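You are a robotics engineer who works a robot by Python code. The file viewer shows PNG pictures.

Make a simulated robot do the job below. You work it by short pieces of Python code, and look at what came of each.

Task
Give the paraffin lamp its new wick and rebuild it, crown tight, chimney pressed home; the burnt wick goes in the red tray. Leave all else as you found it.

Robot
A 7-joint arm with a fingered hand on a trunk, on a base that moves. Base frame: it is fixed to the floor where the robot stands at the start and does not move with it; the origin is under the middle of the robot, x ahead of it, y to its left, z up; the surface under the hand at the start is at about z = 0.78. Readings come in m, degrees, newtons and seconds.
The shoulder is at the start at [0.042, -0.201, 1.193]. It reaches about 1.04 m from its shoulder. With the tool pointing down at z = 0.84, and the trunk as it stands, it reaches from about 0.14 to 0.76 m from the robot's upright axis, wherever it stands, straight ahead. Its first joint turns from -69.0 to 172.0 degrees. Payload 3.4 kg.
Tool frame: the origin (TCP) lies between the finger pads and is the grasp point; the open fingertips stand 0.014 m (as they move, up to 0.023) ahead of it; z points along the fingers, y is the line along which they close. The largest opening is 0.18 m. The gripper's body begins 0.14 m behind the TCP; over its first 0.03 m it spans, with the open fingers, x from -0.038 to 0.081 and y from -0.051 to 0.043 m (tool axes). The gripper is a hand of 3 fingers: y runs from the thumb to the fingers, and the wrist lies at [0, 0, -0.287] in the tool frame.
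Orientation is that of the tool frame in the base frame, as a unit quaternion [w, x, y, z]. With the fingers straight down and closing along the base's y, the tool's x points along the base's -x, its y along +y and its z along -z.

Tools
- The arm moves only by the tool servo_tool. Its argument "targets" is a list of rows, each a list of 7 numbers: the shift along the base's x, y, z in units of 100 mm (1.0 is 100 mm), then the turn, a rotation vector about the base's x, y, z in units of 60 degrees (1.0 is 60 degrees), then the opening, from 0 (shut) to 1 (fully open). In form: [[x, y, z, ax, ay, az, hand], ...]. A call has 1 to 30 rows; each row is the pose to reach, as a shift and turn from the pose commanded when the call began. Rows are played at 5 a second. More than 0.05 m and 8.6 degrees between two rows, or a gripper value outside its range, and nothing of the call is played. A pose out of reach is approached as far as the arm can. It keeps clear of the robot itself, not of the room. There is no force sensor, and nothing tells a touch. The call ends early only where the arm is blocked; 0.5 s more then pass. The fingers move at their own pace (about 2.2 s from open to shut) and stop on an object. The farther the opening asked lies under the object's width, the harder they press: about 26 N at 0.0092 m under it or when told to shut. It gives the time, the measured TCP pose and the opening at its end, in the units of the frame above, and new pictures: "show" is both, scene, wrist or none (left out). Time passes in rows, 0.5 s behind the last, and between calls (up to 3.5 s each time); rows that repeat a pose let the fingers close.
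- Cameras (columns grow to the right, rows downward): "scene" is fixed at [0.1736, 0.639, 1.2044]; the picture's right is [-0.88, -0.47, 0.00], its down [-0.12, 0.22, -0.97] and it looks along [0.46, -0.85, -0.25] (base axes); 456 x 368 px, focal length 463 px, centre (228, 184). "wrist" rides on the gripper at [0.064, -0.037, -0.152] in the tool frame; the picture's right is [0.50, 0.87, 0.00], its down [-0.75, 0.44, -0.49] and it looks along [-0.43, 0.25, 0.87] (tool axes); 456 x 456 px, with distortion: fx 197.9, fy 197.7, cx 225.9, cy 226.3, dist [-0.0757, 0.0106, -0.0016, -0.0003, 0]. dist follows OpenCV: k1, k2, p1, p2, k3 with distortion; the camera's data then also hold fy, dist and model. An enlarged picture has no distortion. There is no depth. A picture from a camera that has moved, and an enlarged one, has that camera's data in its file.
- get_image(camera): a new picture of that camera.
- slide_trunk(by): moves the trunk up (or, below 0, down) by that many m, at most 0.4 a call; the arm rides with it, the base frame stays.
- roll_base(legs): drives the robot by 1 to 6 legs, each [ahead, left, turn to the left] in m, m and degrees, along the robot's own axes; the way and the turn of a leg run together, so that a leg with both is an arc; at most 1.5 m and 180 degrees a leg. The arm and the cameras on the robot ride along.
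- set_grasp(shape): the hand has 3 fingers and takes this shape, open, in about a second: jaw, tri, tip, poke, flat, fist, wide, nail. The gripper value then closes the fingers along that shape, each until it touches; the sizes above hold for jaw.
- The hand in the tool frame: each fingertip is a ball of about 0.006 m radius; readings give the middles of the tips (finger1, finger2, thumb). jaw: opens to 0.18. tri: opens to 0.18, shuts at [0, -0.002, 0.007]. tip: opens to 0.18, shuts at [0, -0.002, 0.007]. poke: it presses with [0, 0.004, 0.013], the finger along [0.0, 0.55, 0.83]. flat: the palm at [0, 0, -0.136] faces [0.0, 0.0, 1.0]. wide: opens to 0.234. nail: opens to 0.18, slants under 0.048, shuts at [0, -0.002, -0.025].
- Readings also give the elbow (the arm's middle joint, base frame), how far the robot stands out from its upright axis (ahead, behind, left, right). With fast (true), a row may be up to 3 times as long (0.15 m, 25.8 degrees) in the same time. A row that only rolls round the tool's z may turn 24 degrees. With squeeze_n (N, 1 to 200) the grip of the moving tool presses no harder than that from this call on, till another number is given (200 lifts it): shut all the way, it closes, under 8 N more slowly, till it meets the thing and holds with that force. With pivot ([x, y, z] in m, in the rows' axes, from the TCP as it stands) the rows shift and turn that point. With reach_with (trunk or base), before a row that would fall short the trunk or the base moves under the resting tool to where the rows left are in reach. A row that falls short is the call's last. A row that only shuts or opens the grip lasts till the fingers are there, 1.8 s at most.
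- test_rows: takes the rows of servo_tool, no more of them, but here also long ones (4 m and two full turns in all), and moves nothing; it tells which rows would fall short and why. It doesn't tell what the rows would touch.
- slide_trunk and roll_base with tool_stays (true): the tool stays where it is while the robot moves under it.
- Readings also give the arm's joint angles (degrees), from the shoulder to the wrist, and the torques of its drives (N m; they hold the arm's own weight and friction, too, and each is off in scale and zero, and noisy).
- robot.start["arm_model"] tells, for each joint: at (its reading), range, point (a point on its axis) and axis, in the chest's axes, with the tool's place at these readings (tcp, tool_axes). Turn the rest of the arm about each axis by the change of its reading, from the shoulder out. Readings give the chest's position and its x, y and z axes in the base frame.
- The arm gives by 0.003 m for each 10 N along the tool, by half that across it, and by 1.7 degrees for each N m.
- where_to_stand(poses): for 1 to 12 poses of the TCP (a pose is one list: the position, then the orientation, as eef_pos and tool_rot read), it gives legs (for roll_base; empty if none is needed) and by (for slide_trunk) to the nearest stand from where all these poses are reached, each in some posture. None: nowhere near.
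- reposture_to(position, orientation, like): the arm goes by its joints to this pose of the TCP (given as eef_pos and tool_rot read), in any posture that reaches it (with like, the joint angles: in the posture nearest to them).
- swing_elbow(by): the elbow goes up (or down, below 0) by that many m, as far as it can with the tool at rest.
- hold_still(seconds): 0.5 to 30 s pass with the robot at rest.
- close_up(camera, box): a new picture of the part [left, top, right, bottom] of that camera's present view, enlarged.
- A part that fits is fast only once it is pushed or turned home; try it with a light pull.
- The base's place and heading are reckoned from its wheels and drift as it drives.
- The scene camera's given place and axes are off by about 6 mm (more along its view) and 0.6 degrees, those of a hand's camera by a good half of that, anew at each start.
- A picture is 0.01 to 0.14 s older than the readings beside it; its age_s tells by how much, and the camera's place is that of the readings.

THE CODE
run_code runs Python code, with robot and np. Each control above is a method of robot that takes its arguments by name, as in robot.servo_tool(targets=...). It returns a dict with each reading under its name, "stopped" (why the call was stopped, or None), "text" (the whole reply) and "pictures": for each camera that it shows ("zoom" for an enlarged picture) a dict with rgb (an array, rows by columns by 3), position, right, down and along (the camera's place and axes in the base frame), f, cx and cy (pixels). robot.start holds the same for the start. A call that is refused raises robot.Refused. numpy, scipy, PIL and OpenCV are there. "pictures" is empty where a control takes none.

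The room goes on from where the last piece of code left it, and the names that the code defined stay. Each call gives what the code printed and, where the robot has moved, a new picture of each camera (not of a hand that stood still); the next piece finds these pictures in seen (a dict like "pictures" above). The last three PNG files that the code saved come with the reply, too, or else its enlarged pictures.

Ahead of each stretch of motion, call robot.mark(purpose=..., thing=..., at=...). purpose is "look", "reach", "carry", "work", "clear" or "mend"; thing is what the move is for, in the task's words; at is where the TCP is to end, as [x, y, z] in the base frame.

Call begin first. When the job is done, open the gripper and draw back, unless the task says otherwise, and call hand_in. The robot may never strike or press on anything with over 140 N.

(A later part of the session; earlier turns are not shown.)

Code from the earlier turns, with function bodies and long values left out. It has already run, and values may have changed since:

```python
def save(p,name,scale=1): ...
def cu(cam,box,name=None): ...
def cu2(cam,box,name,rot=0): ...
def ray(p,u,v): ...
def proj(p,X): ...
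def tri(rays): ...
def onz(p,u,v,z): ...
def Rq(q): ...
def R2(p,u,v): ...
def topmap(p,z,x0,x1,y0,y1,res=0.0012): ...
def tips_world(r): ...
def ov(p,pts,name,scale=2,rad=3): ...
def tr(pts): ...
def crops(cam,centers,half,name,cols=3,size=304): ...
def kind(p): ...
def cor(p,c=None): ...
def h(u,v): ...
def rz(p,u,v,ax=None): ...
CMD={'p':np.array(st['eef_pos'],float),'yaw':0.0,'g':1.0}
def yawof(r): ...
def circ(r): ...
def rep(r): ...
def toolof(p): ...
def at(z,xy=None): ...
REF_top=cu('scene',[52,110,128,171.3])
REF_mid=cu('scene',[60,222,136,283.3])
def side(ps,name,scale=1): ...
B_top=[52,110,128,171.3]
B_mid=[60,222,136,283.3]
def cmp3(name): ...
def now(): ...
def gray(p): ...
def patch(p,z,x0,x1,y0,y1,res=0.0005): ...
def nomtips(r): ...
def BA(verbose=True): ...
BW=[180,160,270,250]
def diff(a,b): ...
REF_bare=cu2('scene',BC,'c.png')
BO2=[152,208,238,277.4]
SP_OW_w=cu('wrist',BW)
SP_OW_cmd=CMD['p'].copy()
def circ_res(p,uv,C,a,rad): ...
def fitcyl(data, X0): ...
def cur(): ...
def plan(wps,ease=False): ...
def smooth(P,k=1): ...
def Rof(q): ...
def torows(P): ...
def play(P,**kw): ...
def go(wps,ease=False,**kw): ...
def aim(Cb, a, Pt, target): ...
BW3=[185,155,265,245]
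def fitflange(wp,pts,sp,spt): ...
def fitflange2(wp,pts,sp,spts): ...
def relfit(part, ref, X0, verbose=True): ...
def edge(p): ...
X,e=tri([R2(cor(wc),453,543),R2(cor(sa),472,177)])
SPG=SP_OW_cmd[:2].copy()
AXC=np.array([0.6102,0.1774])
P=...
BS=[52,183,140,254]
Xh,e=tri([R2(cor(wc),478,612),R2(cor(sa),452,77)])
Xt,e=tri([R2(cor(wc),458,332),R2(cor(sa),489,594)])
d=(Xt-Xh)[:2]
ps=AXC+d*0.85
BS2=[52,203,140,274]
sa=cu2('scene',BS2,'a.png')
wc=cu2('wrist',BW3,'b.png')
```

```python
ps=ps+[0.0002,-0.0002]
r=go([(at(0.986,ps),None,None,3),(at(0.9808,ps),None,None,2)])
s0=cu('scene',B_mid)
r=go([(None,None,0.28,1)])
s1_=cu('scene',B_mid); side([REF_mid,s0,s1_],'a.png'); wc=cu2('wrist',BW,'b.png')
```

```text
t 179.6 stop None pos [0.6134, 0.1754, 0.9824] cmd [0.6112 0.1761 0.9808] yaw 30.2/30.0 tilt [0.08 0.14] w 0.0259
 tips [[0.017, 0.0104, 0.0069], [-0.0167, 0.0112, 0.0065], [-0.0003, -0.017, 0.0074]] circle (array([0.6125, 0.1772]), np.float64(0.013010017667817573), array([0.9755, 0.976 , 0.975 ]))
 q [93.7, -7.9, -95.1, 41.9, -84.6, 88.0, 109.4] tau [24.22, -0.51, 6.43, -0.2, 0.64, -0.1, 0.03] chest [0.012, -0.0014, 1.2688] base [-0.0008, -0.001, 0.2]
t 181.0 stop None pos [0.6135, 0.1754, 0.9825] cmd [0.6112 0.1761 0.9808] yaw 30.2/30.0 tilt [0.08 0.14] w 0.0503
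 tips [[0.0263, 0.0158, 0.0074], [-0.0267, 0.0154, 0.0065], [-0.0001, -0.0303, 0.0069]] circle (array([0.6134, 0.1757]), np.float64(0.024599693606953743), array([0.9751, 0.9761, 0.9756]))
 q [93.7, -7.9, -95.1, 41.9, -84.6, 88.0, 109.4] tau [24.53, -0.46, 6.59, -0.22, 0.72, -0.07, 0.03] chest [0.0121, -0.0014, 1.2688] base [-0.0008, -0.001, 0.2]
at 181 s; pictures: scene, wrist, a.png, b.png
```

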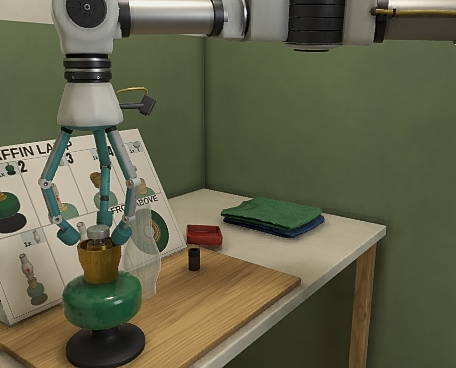

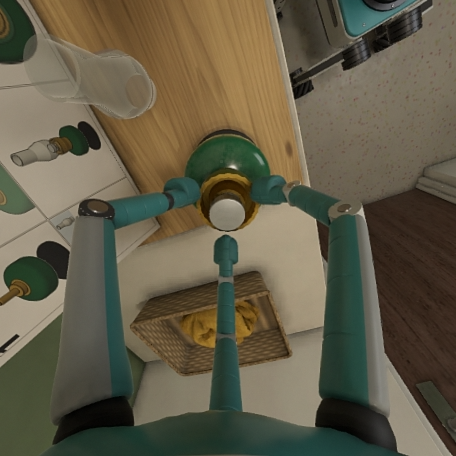

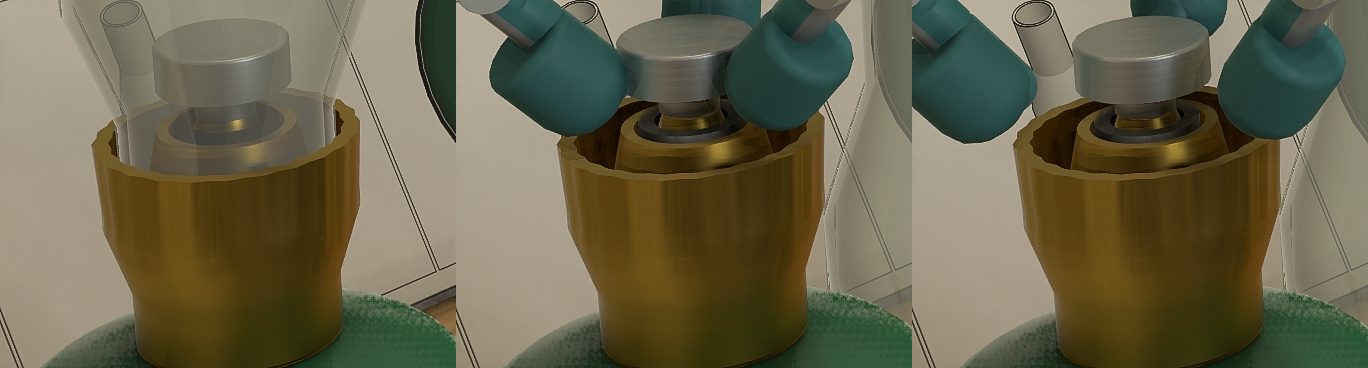

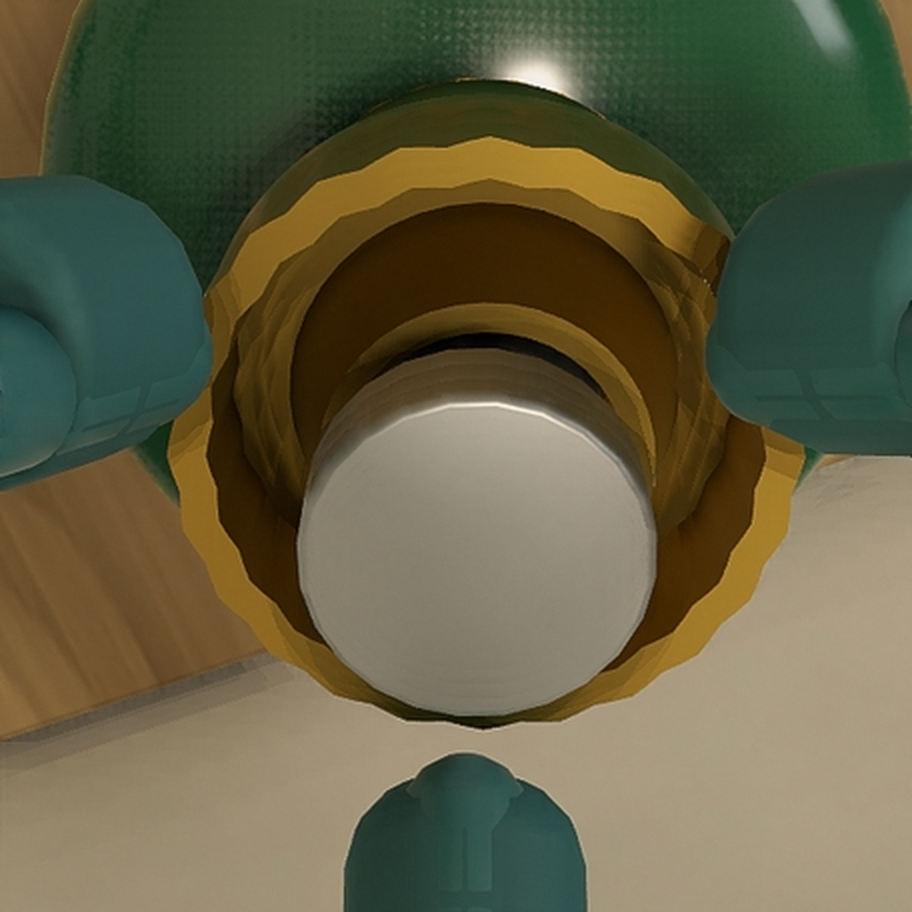

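```python
robot.mark(purpose='clear',thing='flame spreader',at=at(1.015,ps))
r=go([(at(1.013,ps),None,None,2)])
CHG=np.array([0.6655,0.0197])
robot.mark(purpose='reach',thing='chimney',at=at(0.9435,CHG))
P=plan([(at(1.025,ps+0.2*(CHG-ps)),None,0.32,1),(at(1.015,ps+0.95*(CHG-ps)),None,0.34,4),(at(0.995,CHG),None,None,1),(at(0.9435,CHG),None,0.32,4)])
r=play(smooth(P,1))
Pn,Rn=now()
BCH=[95,180,185,252.6]
sa=cu2('scene',BCH,'a.png'); wc=cu2('wrist',[160,120,290,270],'b.png')
```

```text
t 181.9 stop None pos [0.6106, 0.1753, 1.0132] cmd [0.6112 0.1761 1.013 ] yaw 30.2/30.0 tilt [0.08 0.14] w 0.0503
 tips [[0.0269, 0.0141, 0.0073], [-0.0267, 0.0154, 0.0065], [-0.0001, -0.0303, 0.0069]] circle (array([0.6107, 0.1756]), np.float64(0.024502123217941166), array([1.0059, 1.0068, 1.0063]))
 q [96.1, -7.9, -94.0, 41.9, -83.5, 90.3, 109.4] tau [24.98, 0.58, 6.87, -0.65, 0.86, 0.01, -0.02] chest [0.0121, -0.0014, 1.2688] base [-0.0008, -0.001, 0.2]
t 184.4 stop None pos [0.6671, 0.0181, 0.9436] cmd [0.6655 0.0197 0.9435] yaw 30.2/30.0 tilt [-0.03  0.11] w 0.0579
 tips [[0.0305, 0.0181, 0.0075], [-0.0307, 0.0184, 0.0072], [-0.0006, -0.0351, 0.0071]] circle (array([0.6671, 0.0185]), np.float64(0.0294518005476787), array([0.9361, 0.9365, 0.9364]))
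 q [91.0, 9.4, -95.9, 49.4, -86.6, 85.1, 99.7] tau [25.3, -0.36, 7.21, 0.2, 0.69, -0.15, 0.06] chest [0.0123, -0.0018, 1.2675] base [-0.0008, -0.001, 0.2]
TCP [0.6666 0.0178 0.9438] rot [0.0784 0.0332 0.1251] cmd [0.6655 0.0197 0.9435]
at 184 s; pictures: scene, wrist, a.png, b.png
```

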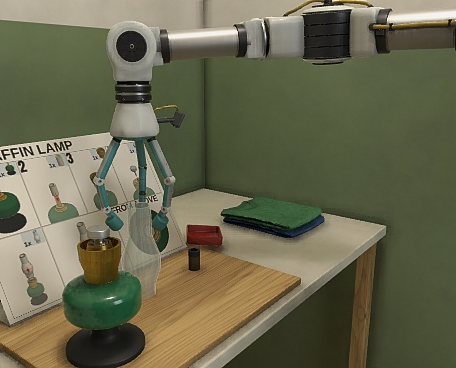

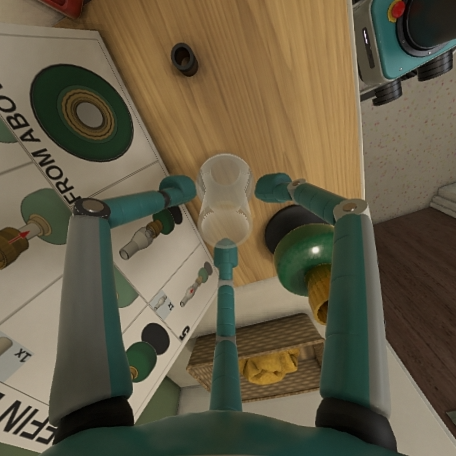

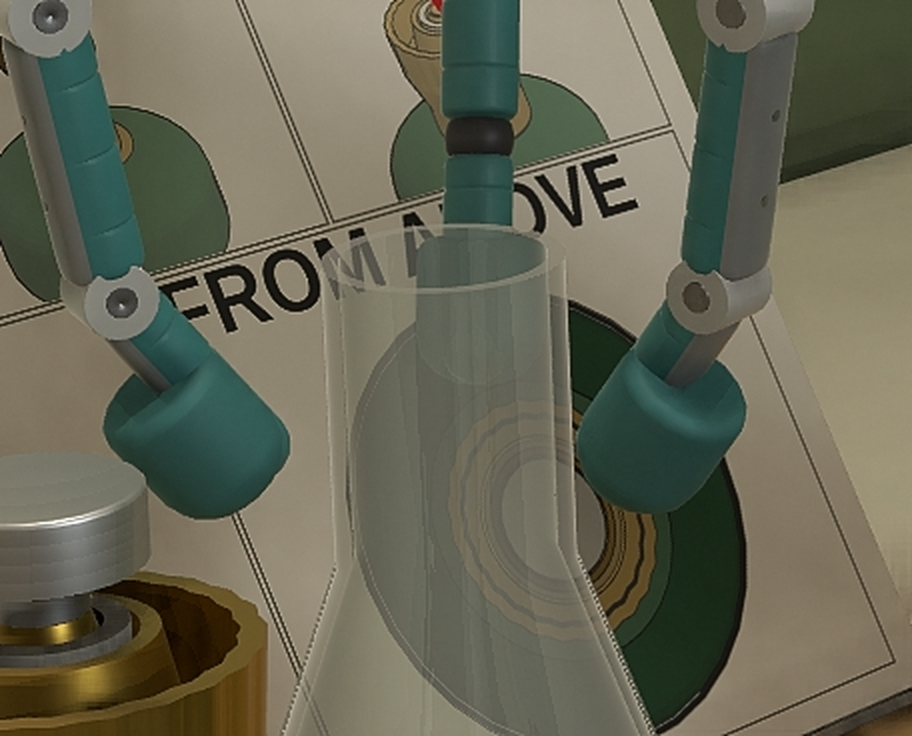

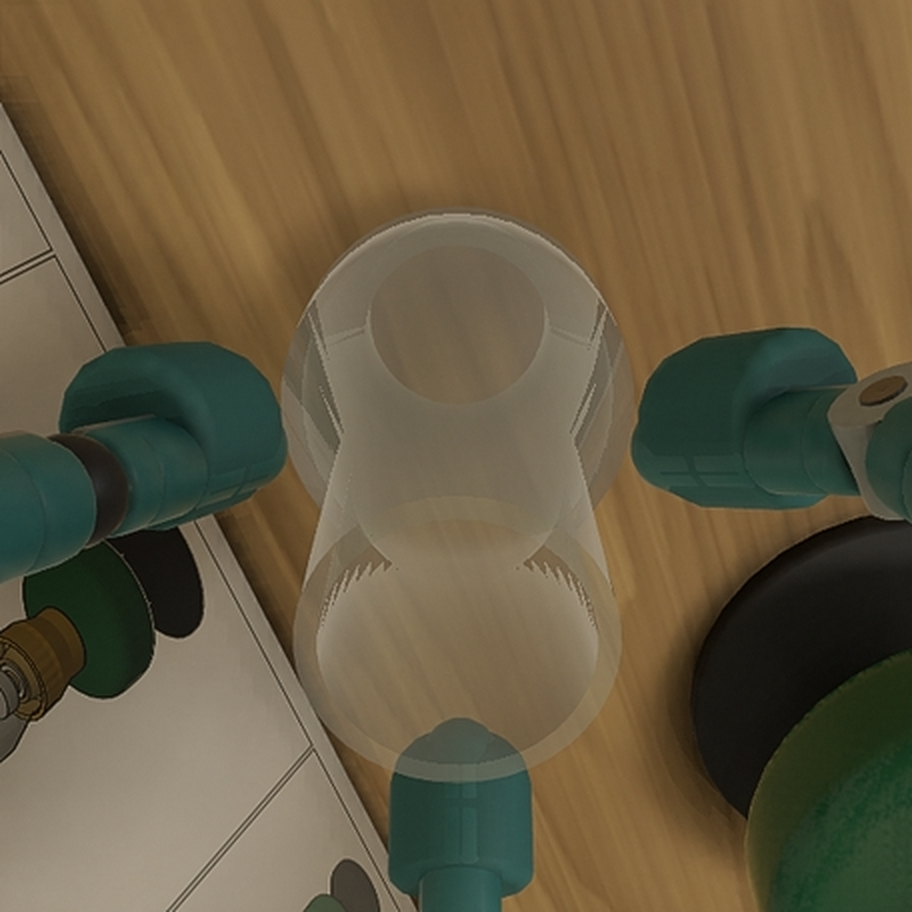

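```python
r=go([(None,None,0.0,1)],squeeze_n=22)
AXC=np.array([0.6102,0.1770])
robot.mark(purpose='carry',thing='chimney',at=at(1.092,AXC))
P=plan([(at(0.96,CHG),None,None,2),(at(1.06,CHG),None,None,4),(at(1.15,CHG+0.3*(AXC-CHG)),None,None,4),(at(1.165,CHG+0.62*(AXC-CHG)),None,None,2),(at(1.16,AXC),None,None,4),(at(1.138,AXC),None,None,3)])
r=play(smooth(P,1))
Pn,Rn=now()
BQ=[52,200,140,271]
sa=cu2('scene',BQ,'a.png'); sb=cu2('scene',[48,85,136,156],'c.png'); wc=cu2('wrist',[178,140,273,260],'b.png')
```

```text
t 186.1 stop None pos [0.6669, 0.018, 0.9433] cmd [0.6655 0.0197 0.9435] yaw 30.2/30.0 tilt [-0.03  0.11] w 0.0363
 tips [[0.0209, 0.0131, 0.0068], [-0.0218, 0.0132, 0.0067], [-0.0003, -0.0216, 0.0056]] circle (array([0.6661, 0.0203]), np.float64(0.01793449694138019), array([0.9365, 0.9366, 0.9377]))
 q [91.0, 9.4, -95.9, 49.5, -86.6, 85.0, 99.7] tau [26.01, -0.88, 7.51, 0.17, 0.82, -0.07, 0.01] chest [0.0122, -0.0018, 1.2675] base [-0.0008, -0.001, 0.2]
t 190.4 stop None pos [0.6124, 0.1775, 1.1388] cmd [0.6102 0.177  1.138 ] yaw 30.2/30.0 tilt [-0.03  0.11] w 0.0366
 tips [[0.0209, 0.0131, 0.0068], [-0.0218, 0.0132, 0.0067], [-0.0003, -0.0216, 0.0056]] circle (array([0.6116, 0.1798]), np.float64(0.017934496941376984), array([1.132 , 1.1321, 1.1332]))
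 q [105.9, -11.1, -90.2, 33.6, -79.6, 100.0, 105.3] tau [24.11, 3.04, 5.58, -0.85, 0.68, -0.16, 0.07] chest [0.0121, -0.001, 1.2691] base [-0.0008, -0.001, 0.2]
TCP [0.6108 0.1757 1.1389] rot [0.0457 0.0762 0.1899] cmd [0.6102 0.177  1.138 ]
at 190 s; pictures: scene, wrist, a.png, c.png, b.png
```

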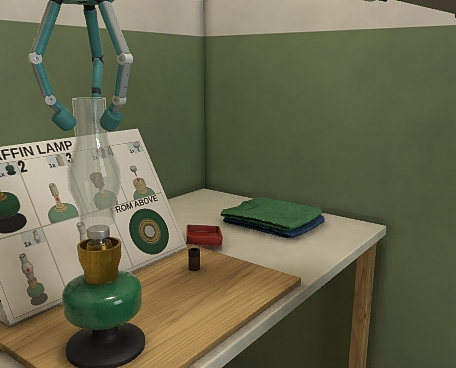

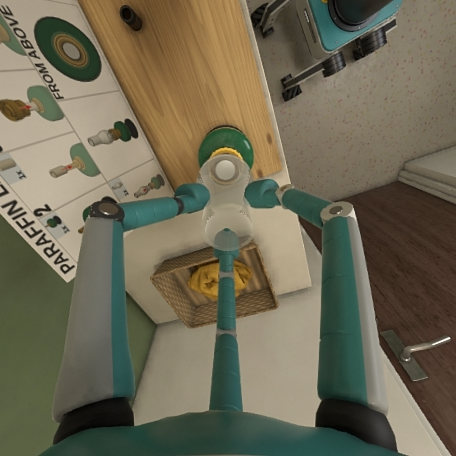

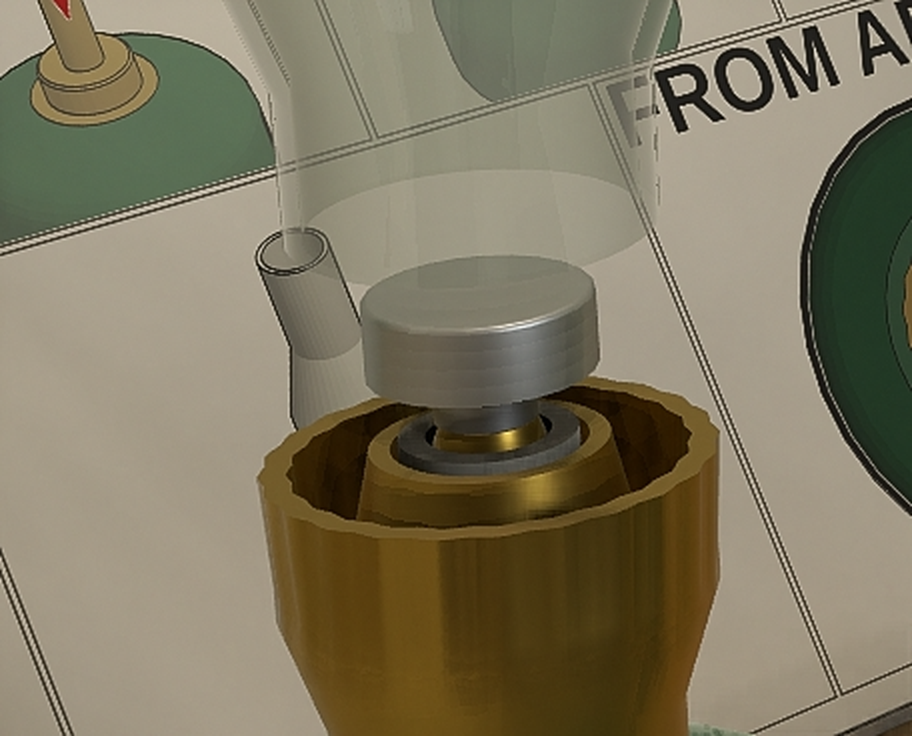

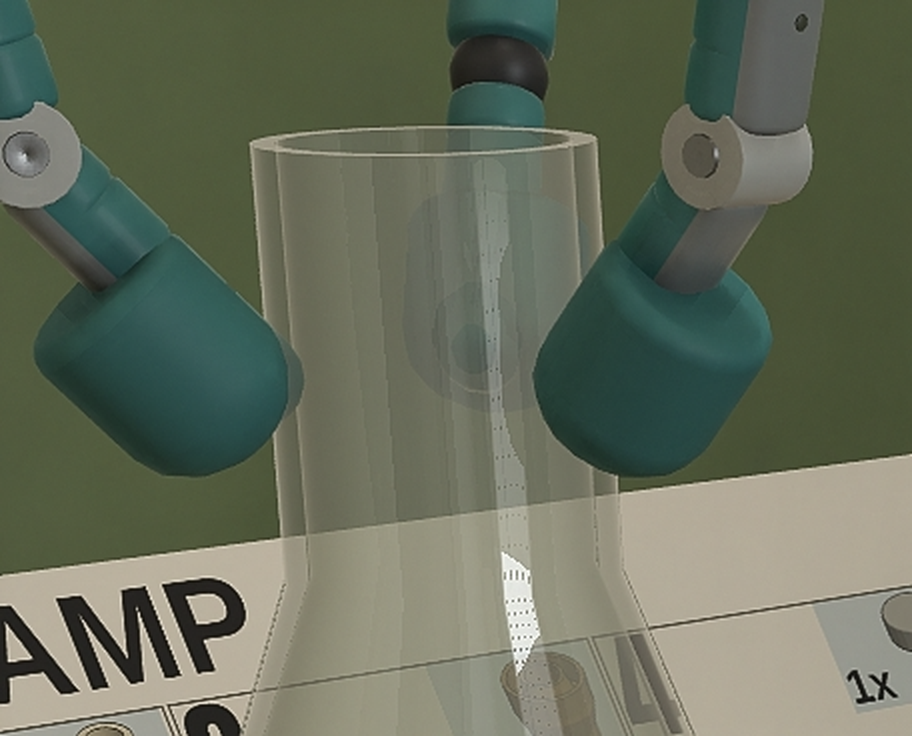

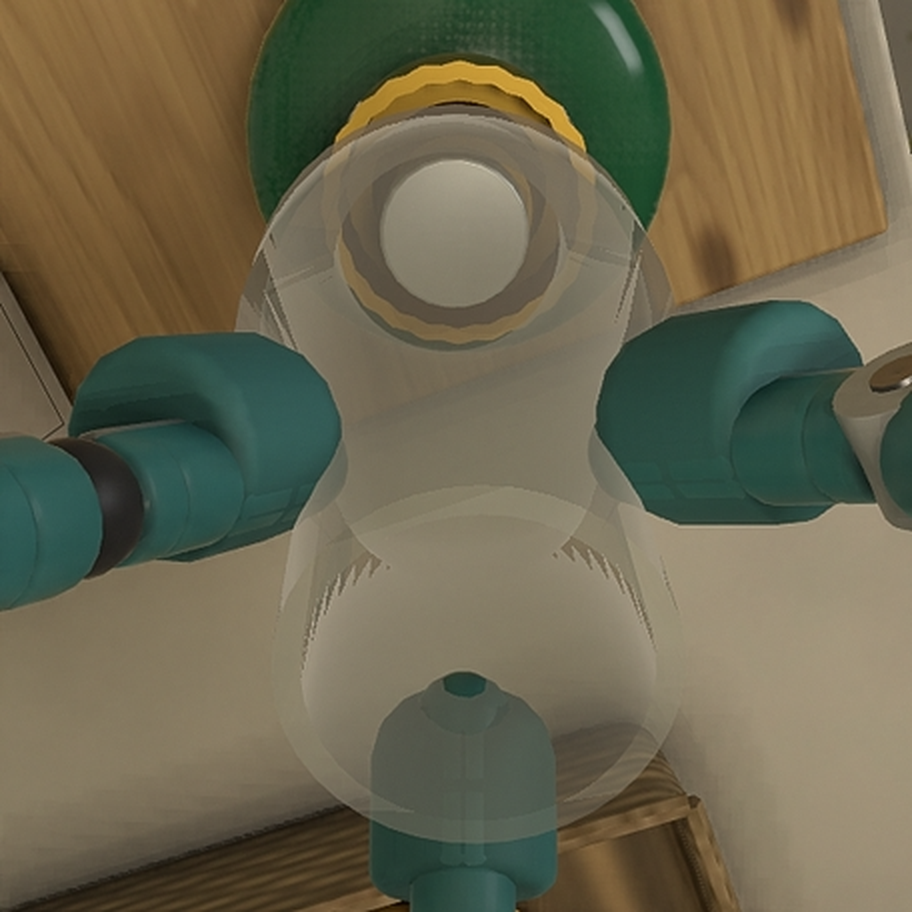

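```python
Xt,e=tri([R2(cor(wc),479,668),R2(cor(sb),424,141)]); print('top',Xt,e)
Xb,e=tri([R2(cor(wc),449,243),R2(cor(sa),472,229)]); print('bottom',Xb,e)
Xg,e=tri([R2(cor(wc),461,202),R2(cor(sa),489,457)]); print('gallery',Xg,e)
Xs,e=tri([R2(cor(wc),455,234),R2(cor(sa),478,293)]); print('spreader',Xs,e)
a=(Xt-Xb); print(np.linalg.norm(a)); a/=np.linalg.norm(a); print(np.degrees(a[:2]))
Pt,Rt=toolof(wc)
pc,tl=aim(Xb,a,Pt,[Xg[0],Xg[1],0.967]); print(pc,tl)
```

```text
top [0.6097 0.178  1.1613] [0.0008877419785089088, 0.0008877419785086463]
bottom [0.6118 0.1751 0.9914] [0.0009350447392756036, 0.0009350447392755728]
gallery [0.6096 0.176  0.9594] [0.0017055434858208268, 0.0017055434858209396]
spreader [0.6108 0.1759 0.9828] [0.0008590226348657602, 0.0008590226348655805]
0.1698751820136768
[-0.6978  0.9775]
[0.6098 0.1754 1.1135] [0.9775 0.6978]
at 190 s; pictures: none, as the robot has not moved
```

```python
pc,tl=aim(Xb,a,Pt,[0.6100,0.1761,0.966])
r=go([([pc[0],pc[1],1.13],None,None,2,tl),(pc,None,None,3)])
Pn,Rn=now()
BQ=[52,212,140,283]
sa=cu2('scene',BQ,'a.png'); sb=cu2('scene',[48,95,136,166],'c.png'); wc=cu2('wrist',[178,140,273,260],'b.png')
```

```text
t 191.9 stop None pos [0.6104, 0.1752, 1.1148] cmd [0.6102 0.1754 1.1125] yaw 30.3/30.0 tilt [-0.66  1.13] w 0.0366
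 tips [[0.0209, 0.0131, 0.0068], [-0.0218, 0.0132, 0.0067], [-0.0003, -0.0216, 0.0056]] circle (array([0.6096, 0.1776]), np.float64(0.017939192474633388), array([1.1083, 1.1084, 1.1087]))
 q [103.6, -9.2, -90.3, 36.9, -79.9, 97.7, 106.7] tau [24.14, 1.36, 5.86, -1.2, 0.82, -0.17, 0.02] chest [0.0122, -0.0012, 1.2691] base [-0.0008, -0.001, 0.2]
TCP [0.6105 0.1747 1.1143] rot [1.1472 0.597  0.1162] cmd [0.6102 0.1754 1.1125]
at 192 s; pictures: scene, wrist, a.png, c.png, b.png
```

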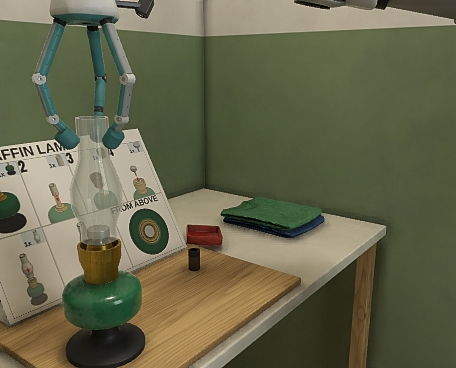

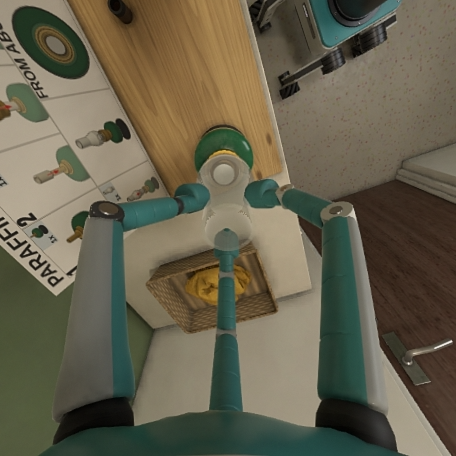

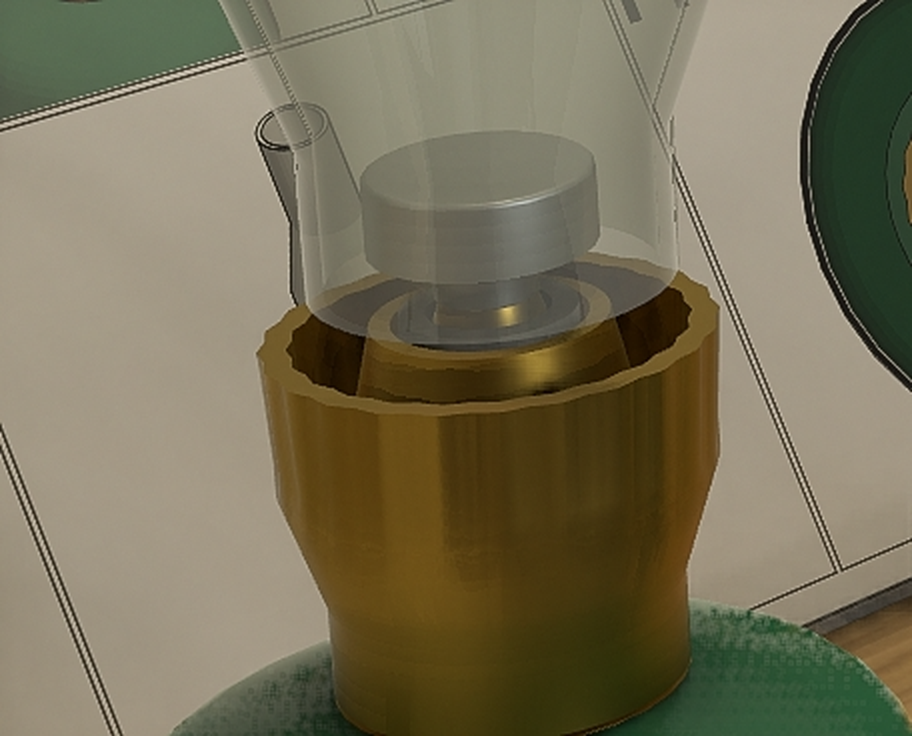

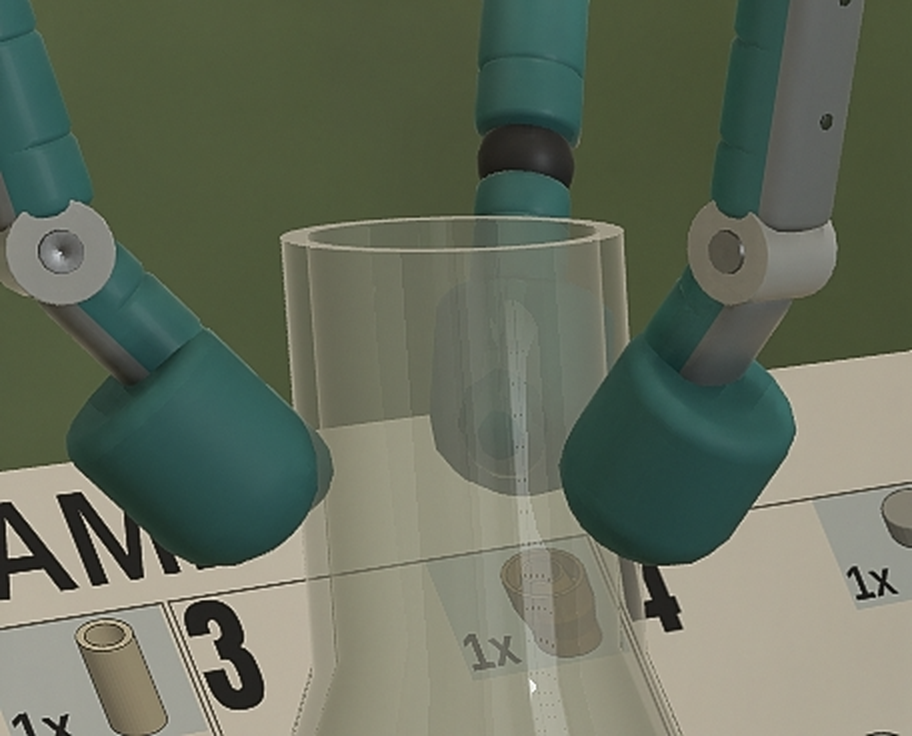

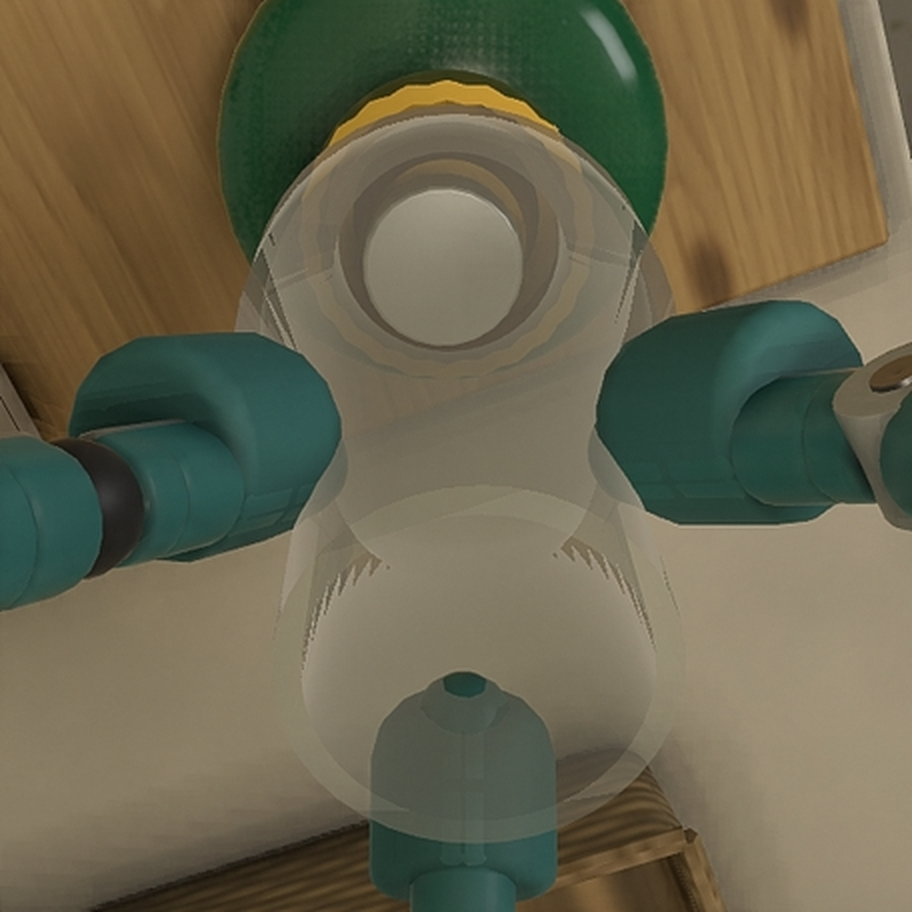

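```python
pq=CMD['p'][:2]+[0.0005,0.0002]
robot.mark(purpose='work',thing='chimney',at=at(1.088,pq))
r=go([(at(1.097,pq),None,None,4),(at(1.0885,pq),None,None,4)])
n=cmp3('a.png')
def rimrow(p):
    return None
sb=cu2('scene',B_top,'b.png'); side([REF_top],'c.png',2)
```

```text
t 193.8 stop None pos [0.6104, 0.1756, 1.0914] cmd [0.6107 0.1756 1.0885] yaw 30.3/30.0 tilt [-0.55  1.16] w 0.0372
 tips [[0.0208, 0.0121, 0.0068], [-0.0218, 0.0132, 0.0067], [-0.0002, -0.0221, 0.0064]] circle (array([0.6101, 0.1777]), np.float64(0.01791020064919613), array([1.0848, 1.085 , 1.0845]))
 q [101.8, -8.4, -91.0, 38.9, -80.6, 95.8, 107.5] tau [22.58, 1.23, 5.45, -0.88, 0.56, 0.12, -0.02] chest [0.0118, -0.0013, 1.2692] base [-0.0007, -0.001, 0.2]
at 194 s; pictures: scene, wrist, a.png, b.png, c.png
```

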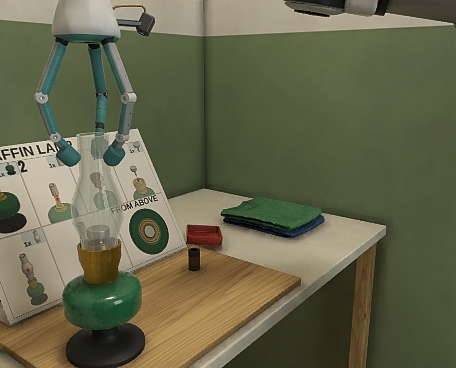

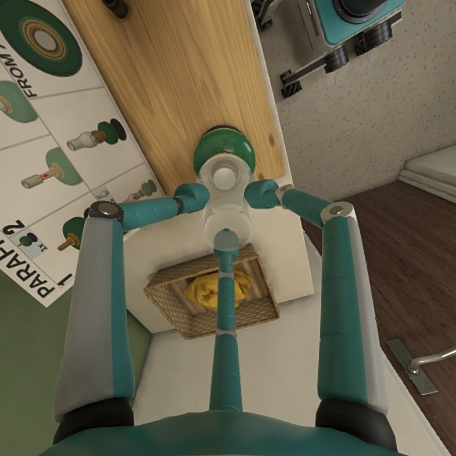

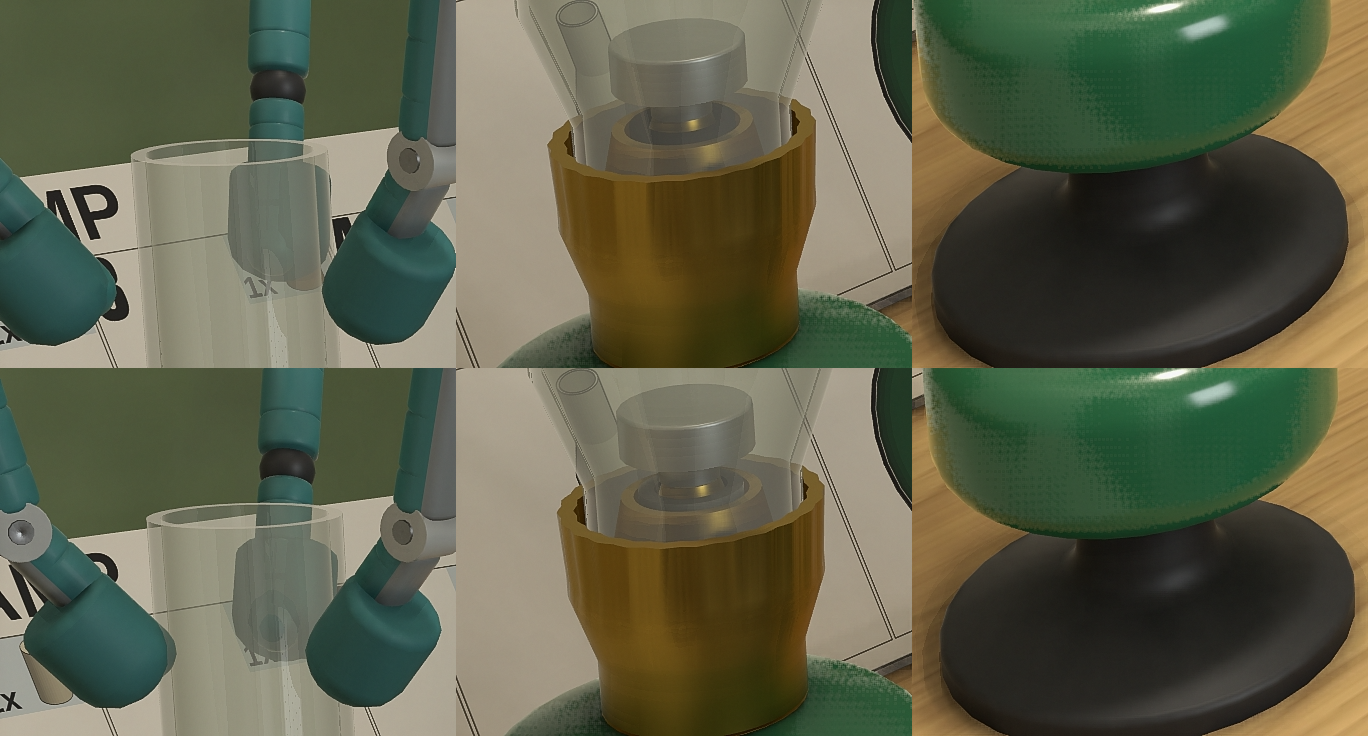

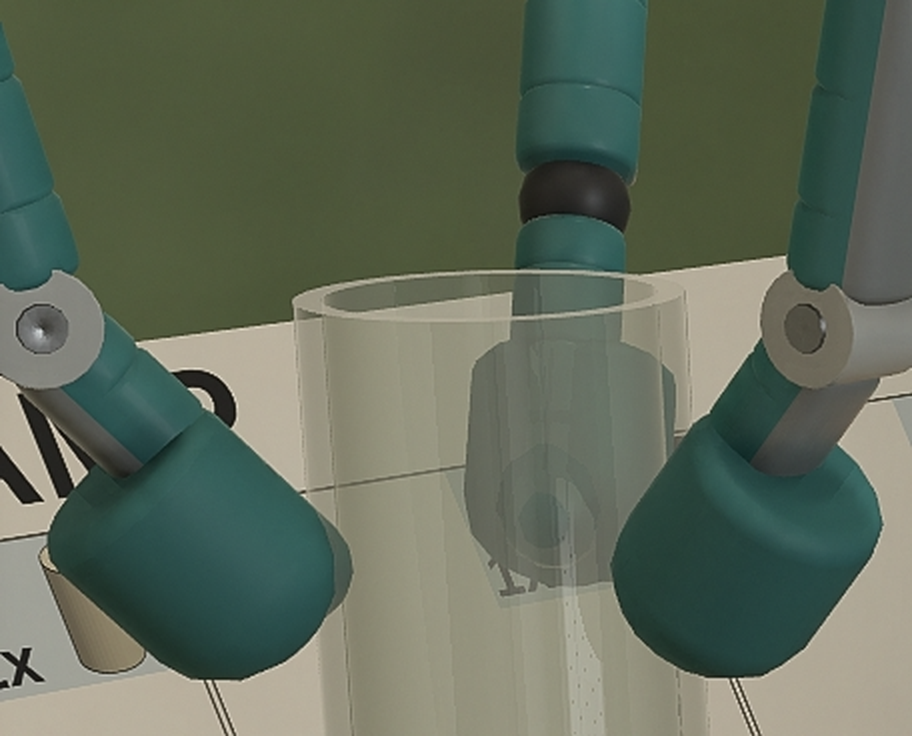

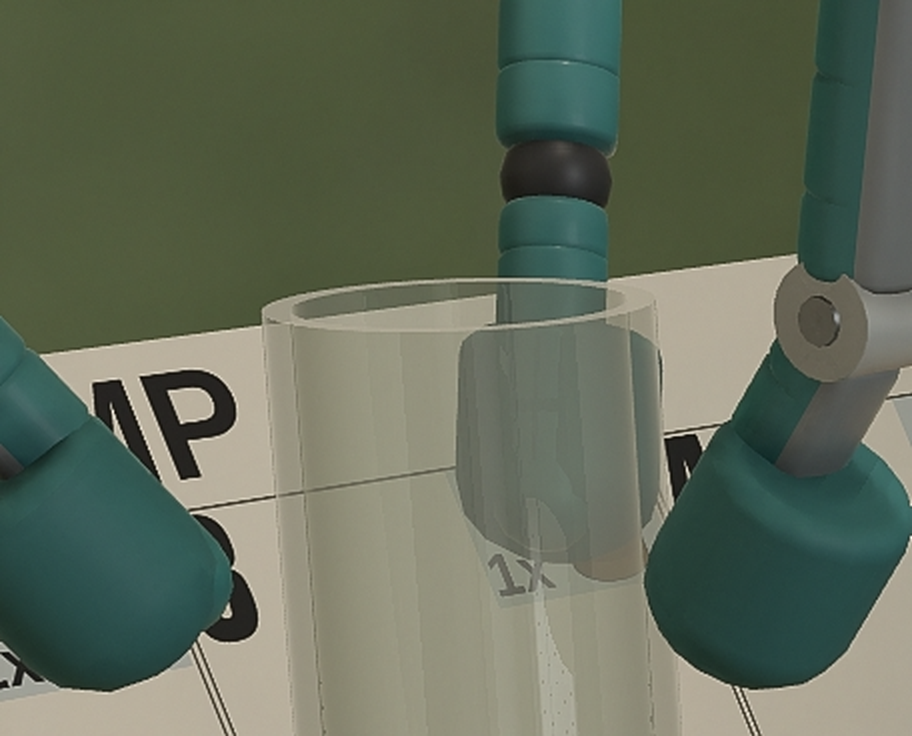

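```python
r=go([(at(1.0835,pq),None,None,4)])
t1=cu('scene',B_top); side([REF_top,t1],'a.png',1.5)
def rimy(p,x0,x1):
    g=p['rgb'][125:150,x0:x1].astype(float).sum(2).mean(1); d=np.diff(g); i=np.argmax(d); w=np.clip(d[i-1:i+2],0,None); return 125+(w*np.arange(i-1,i+2)).sum()/w.sum()
print(rimy(REF_top,215,240),rimy(sb,229,254),rimy(t1,227,252))
```

```text
t 194.8 stop None pos [0.6113, 0.176, 1.0908] cmd [0.6107 0.1756 1.0835] yaw 30.3/30.0 tilt [-0.47  1.3 ] w 0.0368
 tips [[0.0205, 0.0117, 0.0063], [-0.0218, 0.0132, 0.0067], [-0.0002, -0.0221, 0.0064]] circle (array([0.6113, 0.1781]), np.float64(0.01776156170271296), array([1.0847, 1.0845, 1.0839]))
 q [101.6, -8.4, -91.0, 38.7, -80.6, 95.6, 107.5] tau [19.2, 1.22, 3.58, -0.2, 0.15, 0.27, 0.0] chest [0.0102, -0.0011, 1.2689] base [-0.0008, -0.001, 0.2]
138.37961835160374 134.18445229681979 137.85156030362666
at 195 s; pictures: scene, wrist, a.png
```

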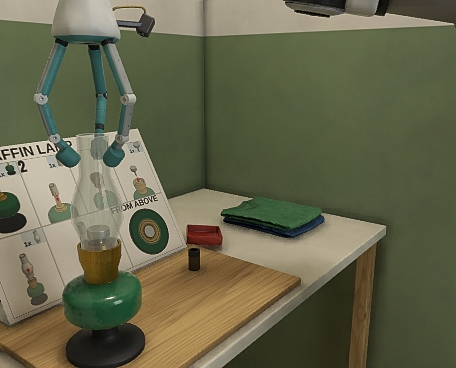

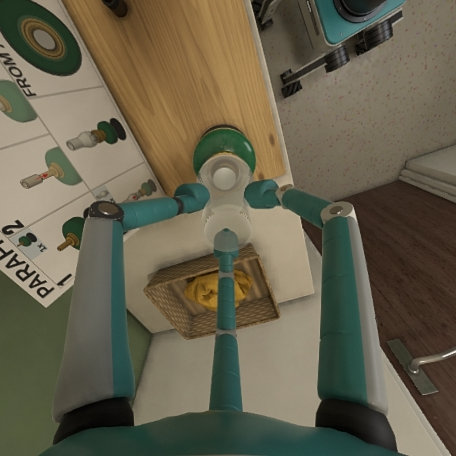

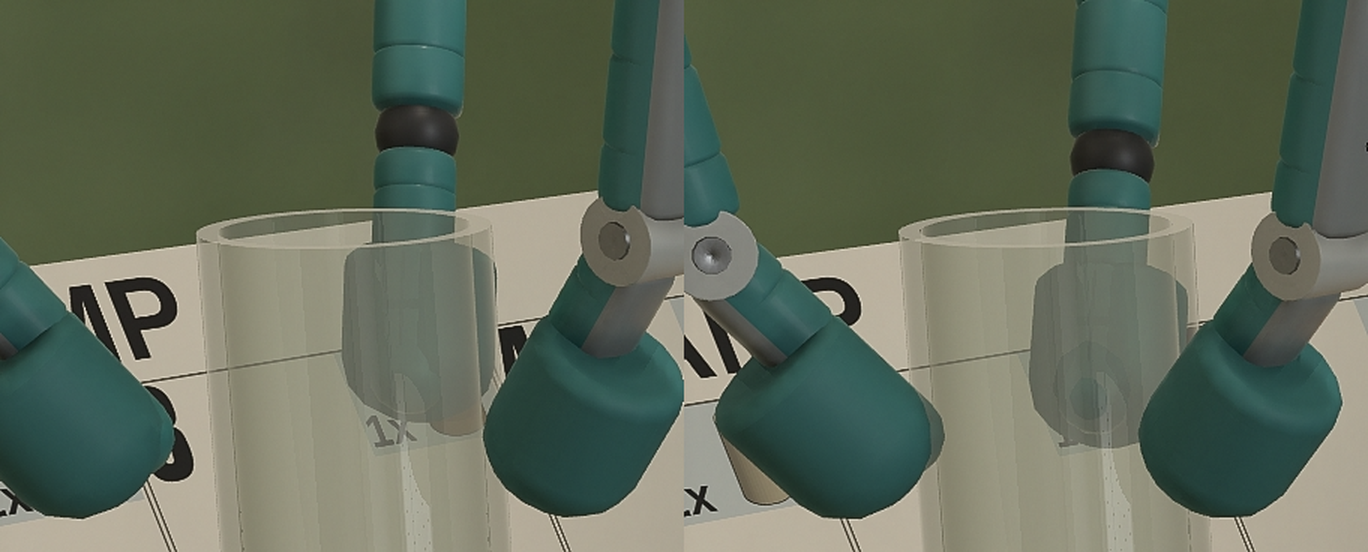

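```python
r=go([(at(1.091,pq),None,None,3)])
t2=cu('scene',B_top); side([t1,t2],'a.png',1.5); print(rimy(t2,227,252))
```

```text
t 195.8 stop None pos [0.6123, 0.1753, 1.0913] cmd [0.6107 0.1756 1.091 ] yaw 30.2/30.0 tilt [-0.52  1.05] w 0.0371
 tips [[0.0211, 0.0119, 0.0079], [-0.0206, 0.0121, 0.0068], [-0.0002, -0.0221, 0.0064]] circle (array([0.6114, 0.1765]), np.float64(0.01742884754386085), array([1.0836, 1.0848, 1.0845]))
 q [101.8, -8.8, -91.0, 38.2, -80.6, 96.0, 107.3] tau [26.07, 2.7, 6.89, -0.95, 0.76, -0.1, 0.02] chest [0.0114, -0.0013, 1.2687] base [-0.0009, -0.001, 0.2]
137.7193751712798
at 196 s; pictures: scene, wrist, a.png
```

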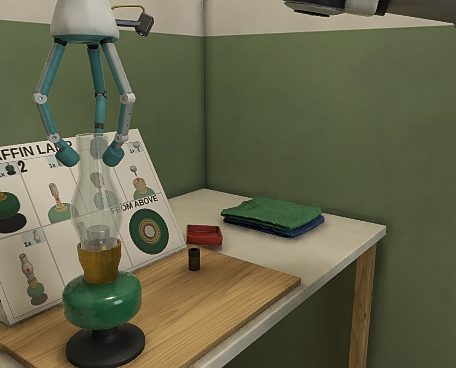

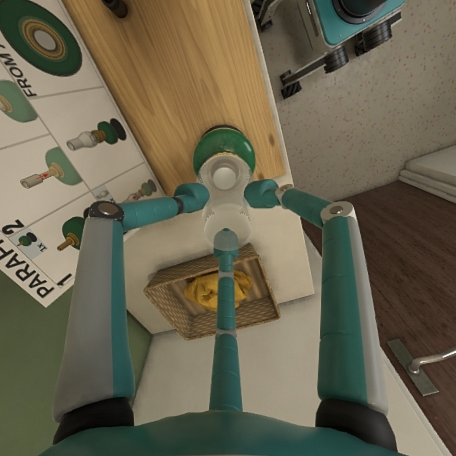

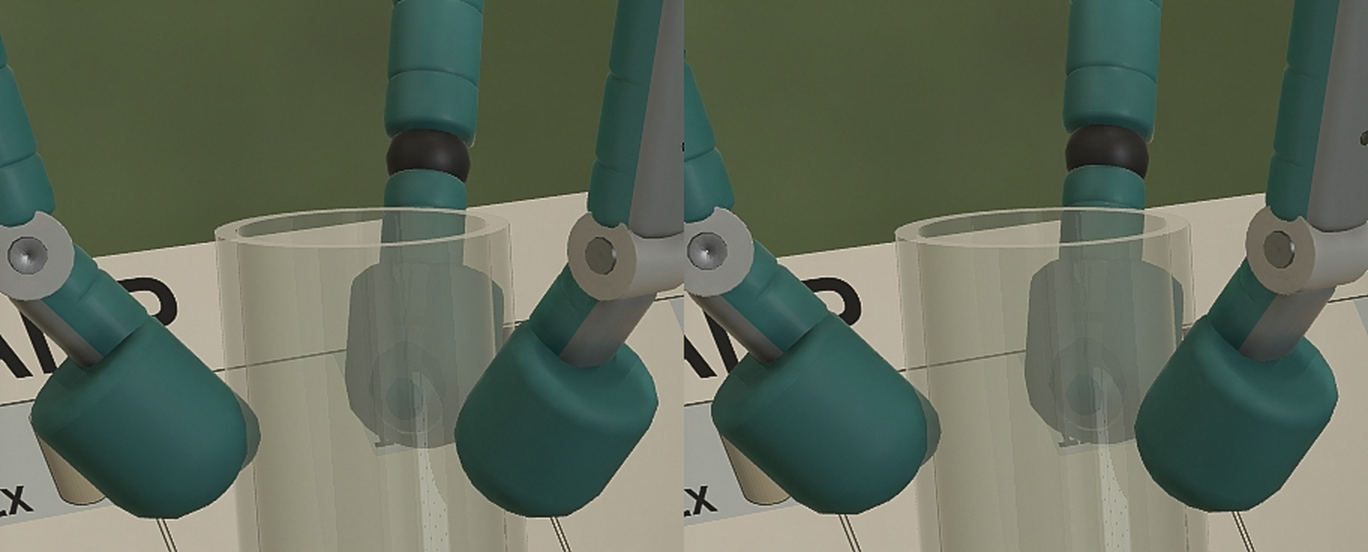

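```python
robot.mark(purpose='clear',thing='chimney',at=at(1.15,pq))
r=go([(None,None,0.36,1)])
r=go([(at(1.145,pq),None,None,3)])
t3=cu('scene',B_top); print(rimy(t3,225,250))
OWG=np.array([0.6388,-0.1190])
robot.mark(purpose='reach',thing='burnt wick',at=at(0.8385,OWG))
P=plan([(at(1.158,[0.613,0.14]),None,0.33,1,[0.7,0.5]),(at(1.13,[0.622,0.04]),None,0.28,3,[0,0]),(at(0.96,[0.636,-0.10]),None,0.24,5),(at(0.885,OWG),None,None,3),(at(0.8385,OWG),None,None,4)])
r=play(smooth(P,1))
Pn,Rn=now()
sa=cu2('scene',BO2,'a.png'); wc=cu2('wrist',BW,'b.png'); n=cmp3('c.png')
```

```text
t 197.1 stop None pos [0.612, 0.1763, 1.0927] cmd [0.6107 0.1756 1.091 ] yaw 30.2/30.0 tilt [-0.58  1.27] w 0.0646
 tips [[0.0334, 0.0183, 0.0074], [-0.0332, 0.019, 0.0077], [0.0004, -0.0381, 0.0069]] circle (array([0.612 , 0.1765]), np.float64(0.03214730175082344), array([1.0857, 1.0855, 1.0849]))
 q [101.9, -8.8, -91.0, 38.2, -80.5, 96.0, 107.2] tau [23.52, 1.07, 6.1, -0.61, 0.72, -0.09, -0.01] chest [0.0114, -0.0016, 1.2688] base [-0.0008, -0.001, 0.2]
t 198.3 stop None pos [0.6111, 0.1754, 1.1458] cmd [0.6107 0.1756 1.145 ] yaw 30.2/30.0 tilt [-0.58  1.27] w 0.0646
 tips [[0.0334, 0.0183, 0.0074], [-0.0332, 0.019, 0.0077], [0.0004, -0.0381, 0.0069]] circle (array([0.6111, 0.1756]), np.float64(0.03214730175082308), array([1.1388, 1.1386, 1.138 ]))
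 q [106.1, -10.5, -89.6, 33.5, -79.0, 100.3, 104.9] tau [24.59, 1.71, 5.52, -0.95, 0.81, -0.05, -0.06] chest [0.0114, -0.0016, 1.2688] base [-0.0008, -0.001, 0.2]
137.81943856679362
t 201.9 stop None pos [0.6419, -0.1194, 0.8381] cmd [ 0.6388 -0.119   0.8385] yaw 30.1/30.0 tilt [-0.22 -0.06] w 0.0427
 tips [[0.0238, 0.0139, 0.0065], [-0.0241, 0.0129, 0.0072], [-0.0002, -0.028, 0.0076]] circle (array([ 0.6419, -0.1198]), np.float64(0.021631097608972326), array([0.8317, 0.8308, 0.8305]))
 q [83.4, 27.3, -98.0, 63.2, -91.4, 76.4, 96.4] tau [23.78, -0.61, 7.89, 0.57, 0.65, -0.14, -0.01] chest [0.0111, -0.0055, 1.2682] base [-0.0008, -0.001, 0.2]
TCP [ 0.641  -0.1207  0.8382] rot [-0.0496  0.0539  0.0297] cmd [ 0.6388 -0.119   0.8385]
at 202 s; pictures: scene, wrist, a.png, b.png, c.png
```

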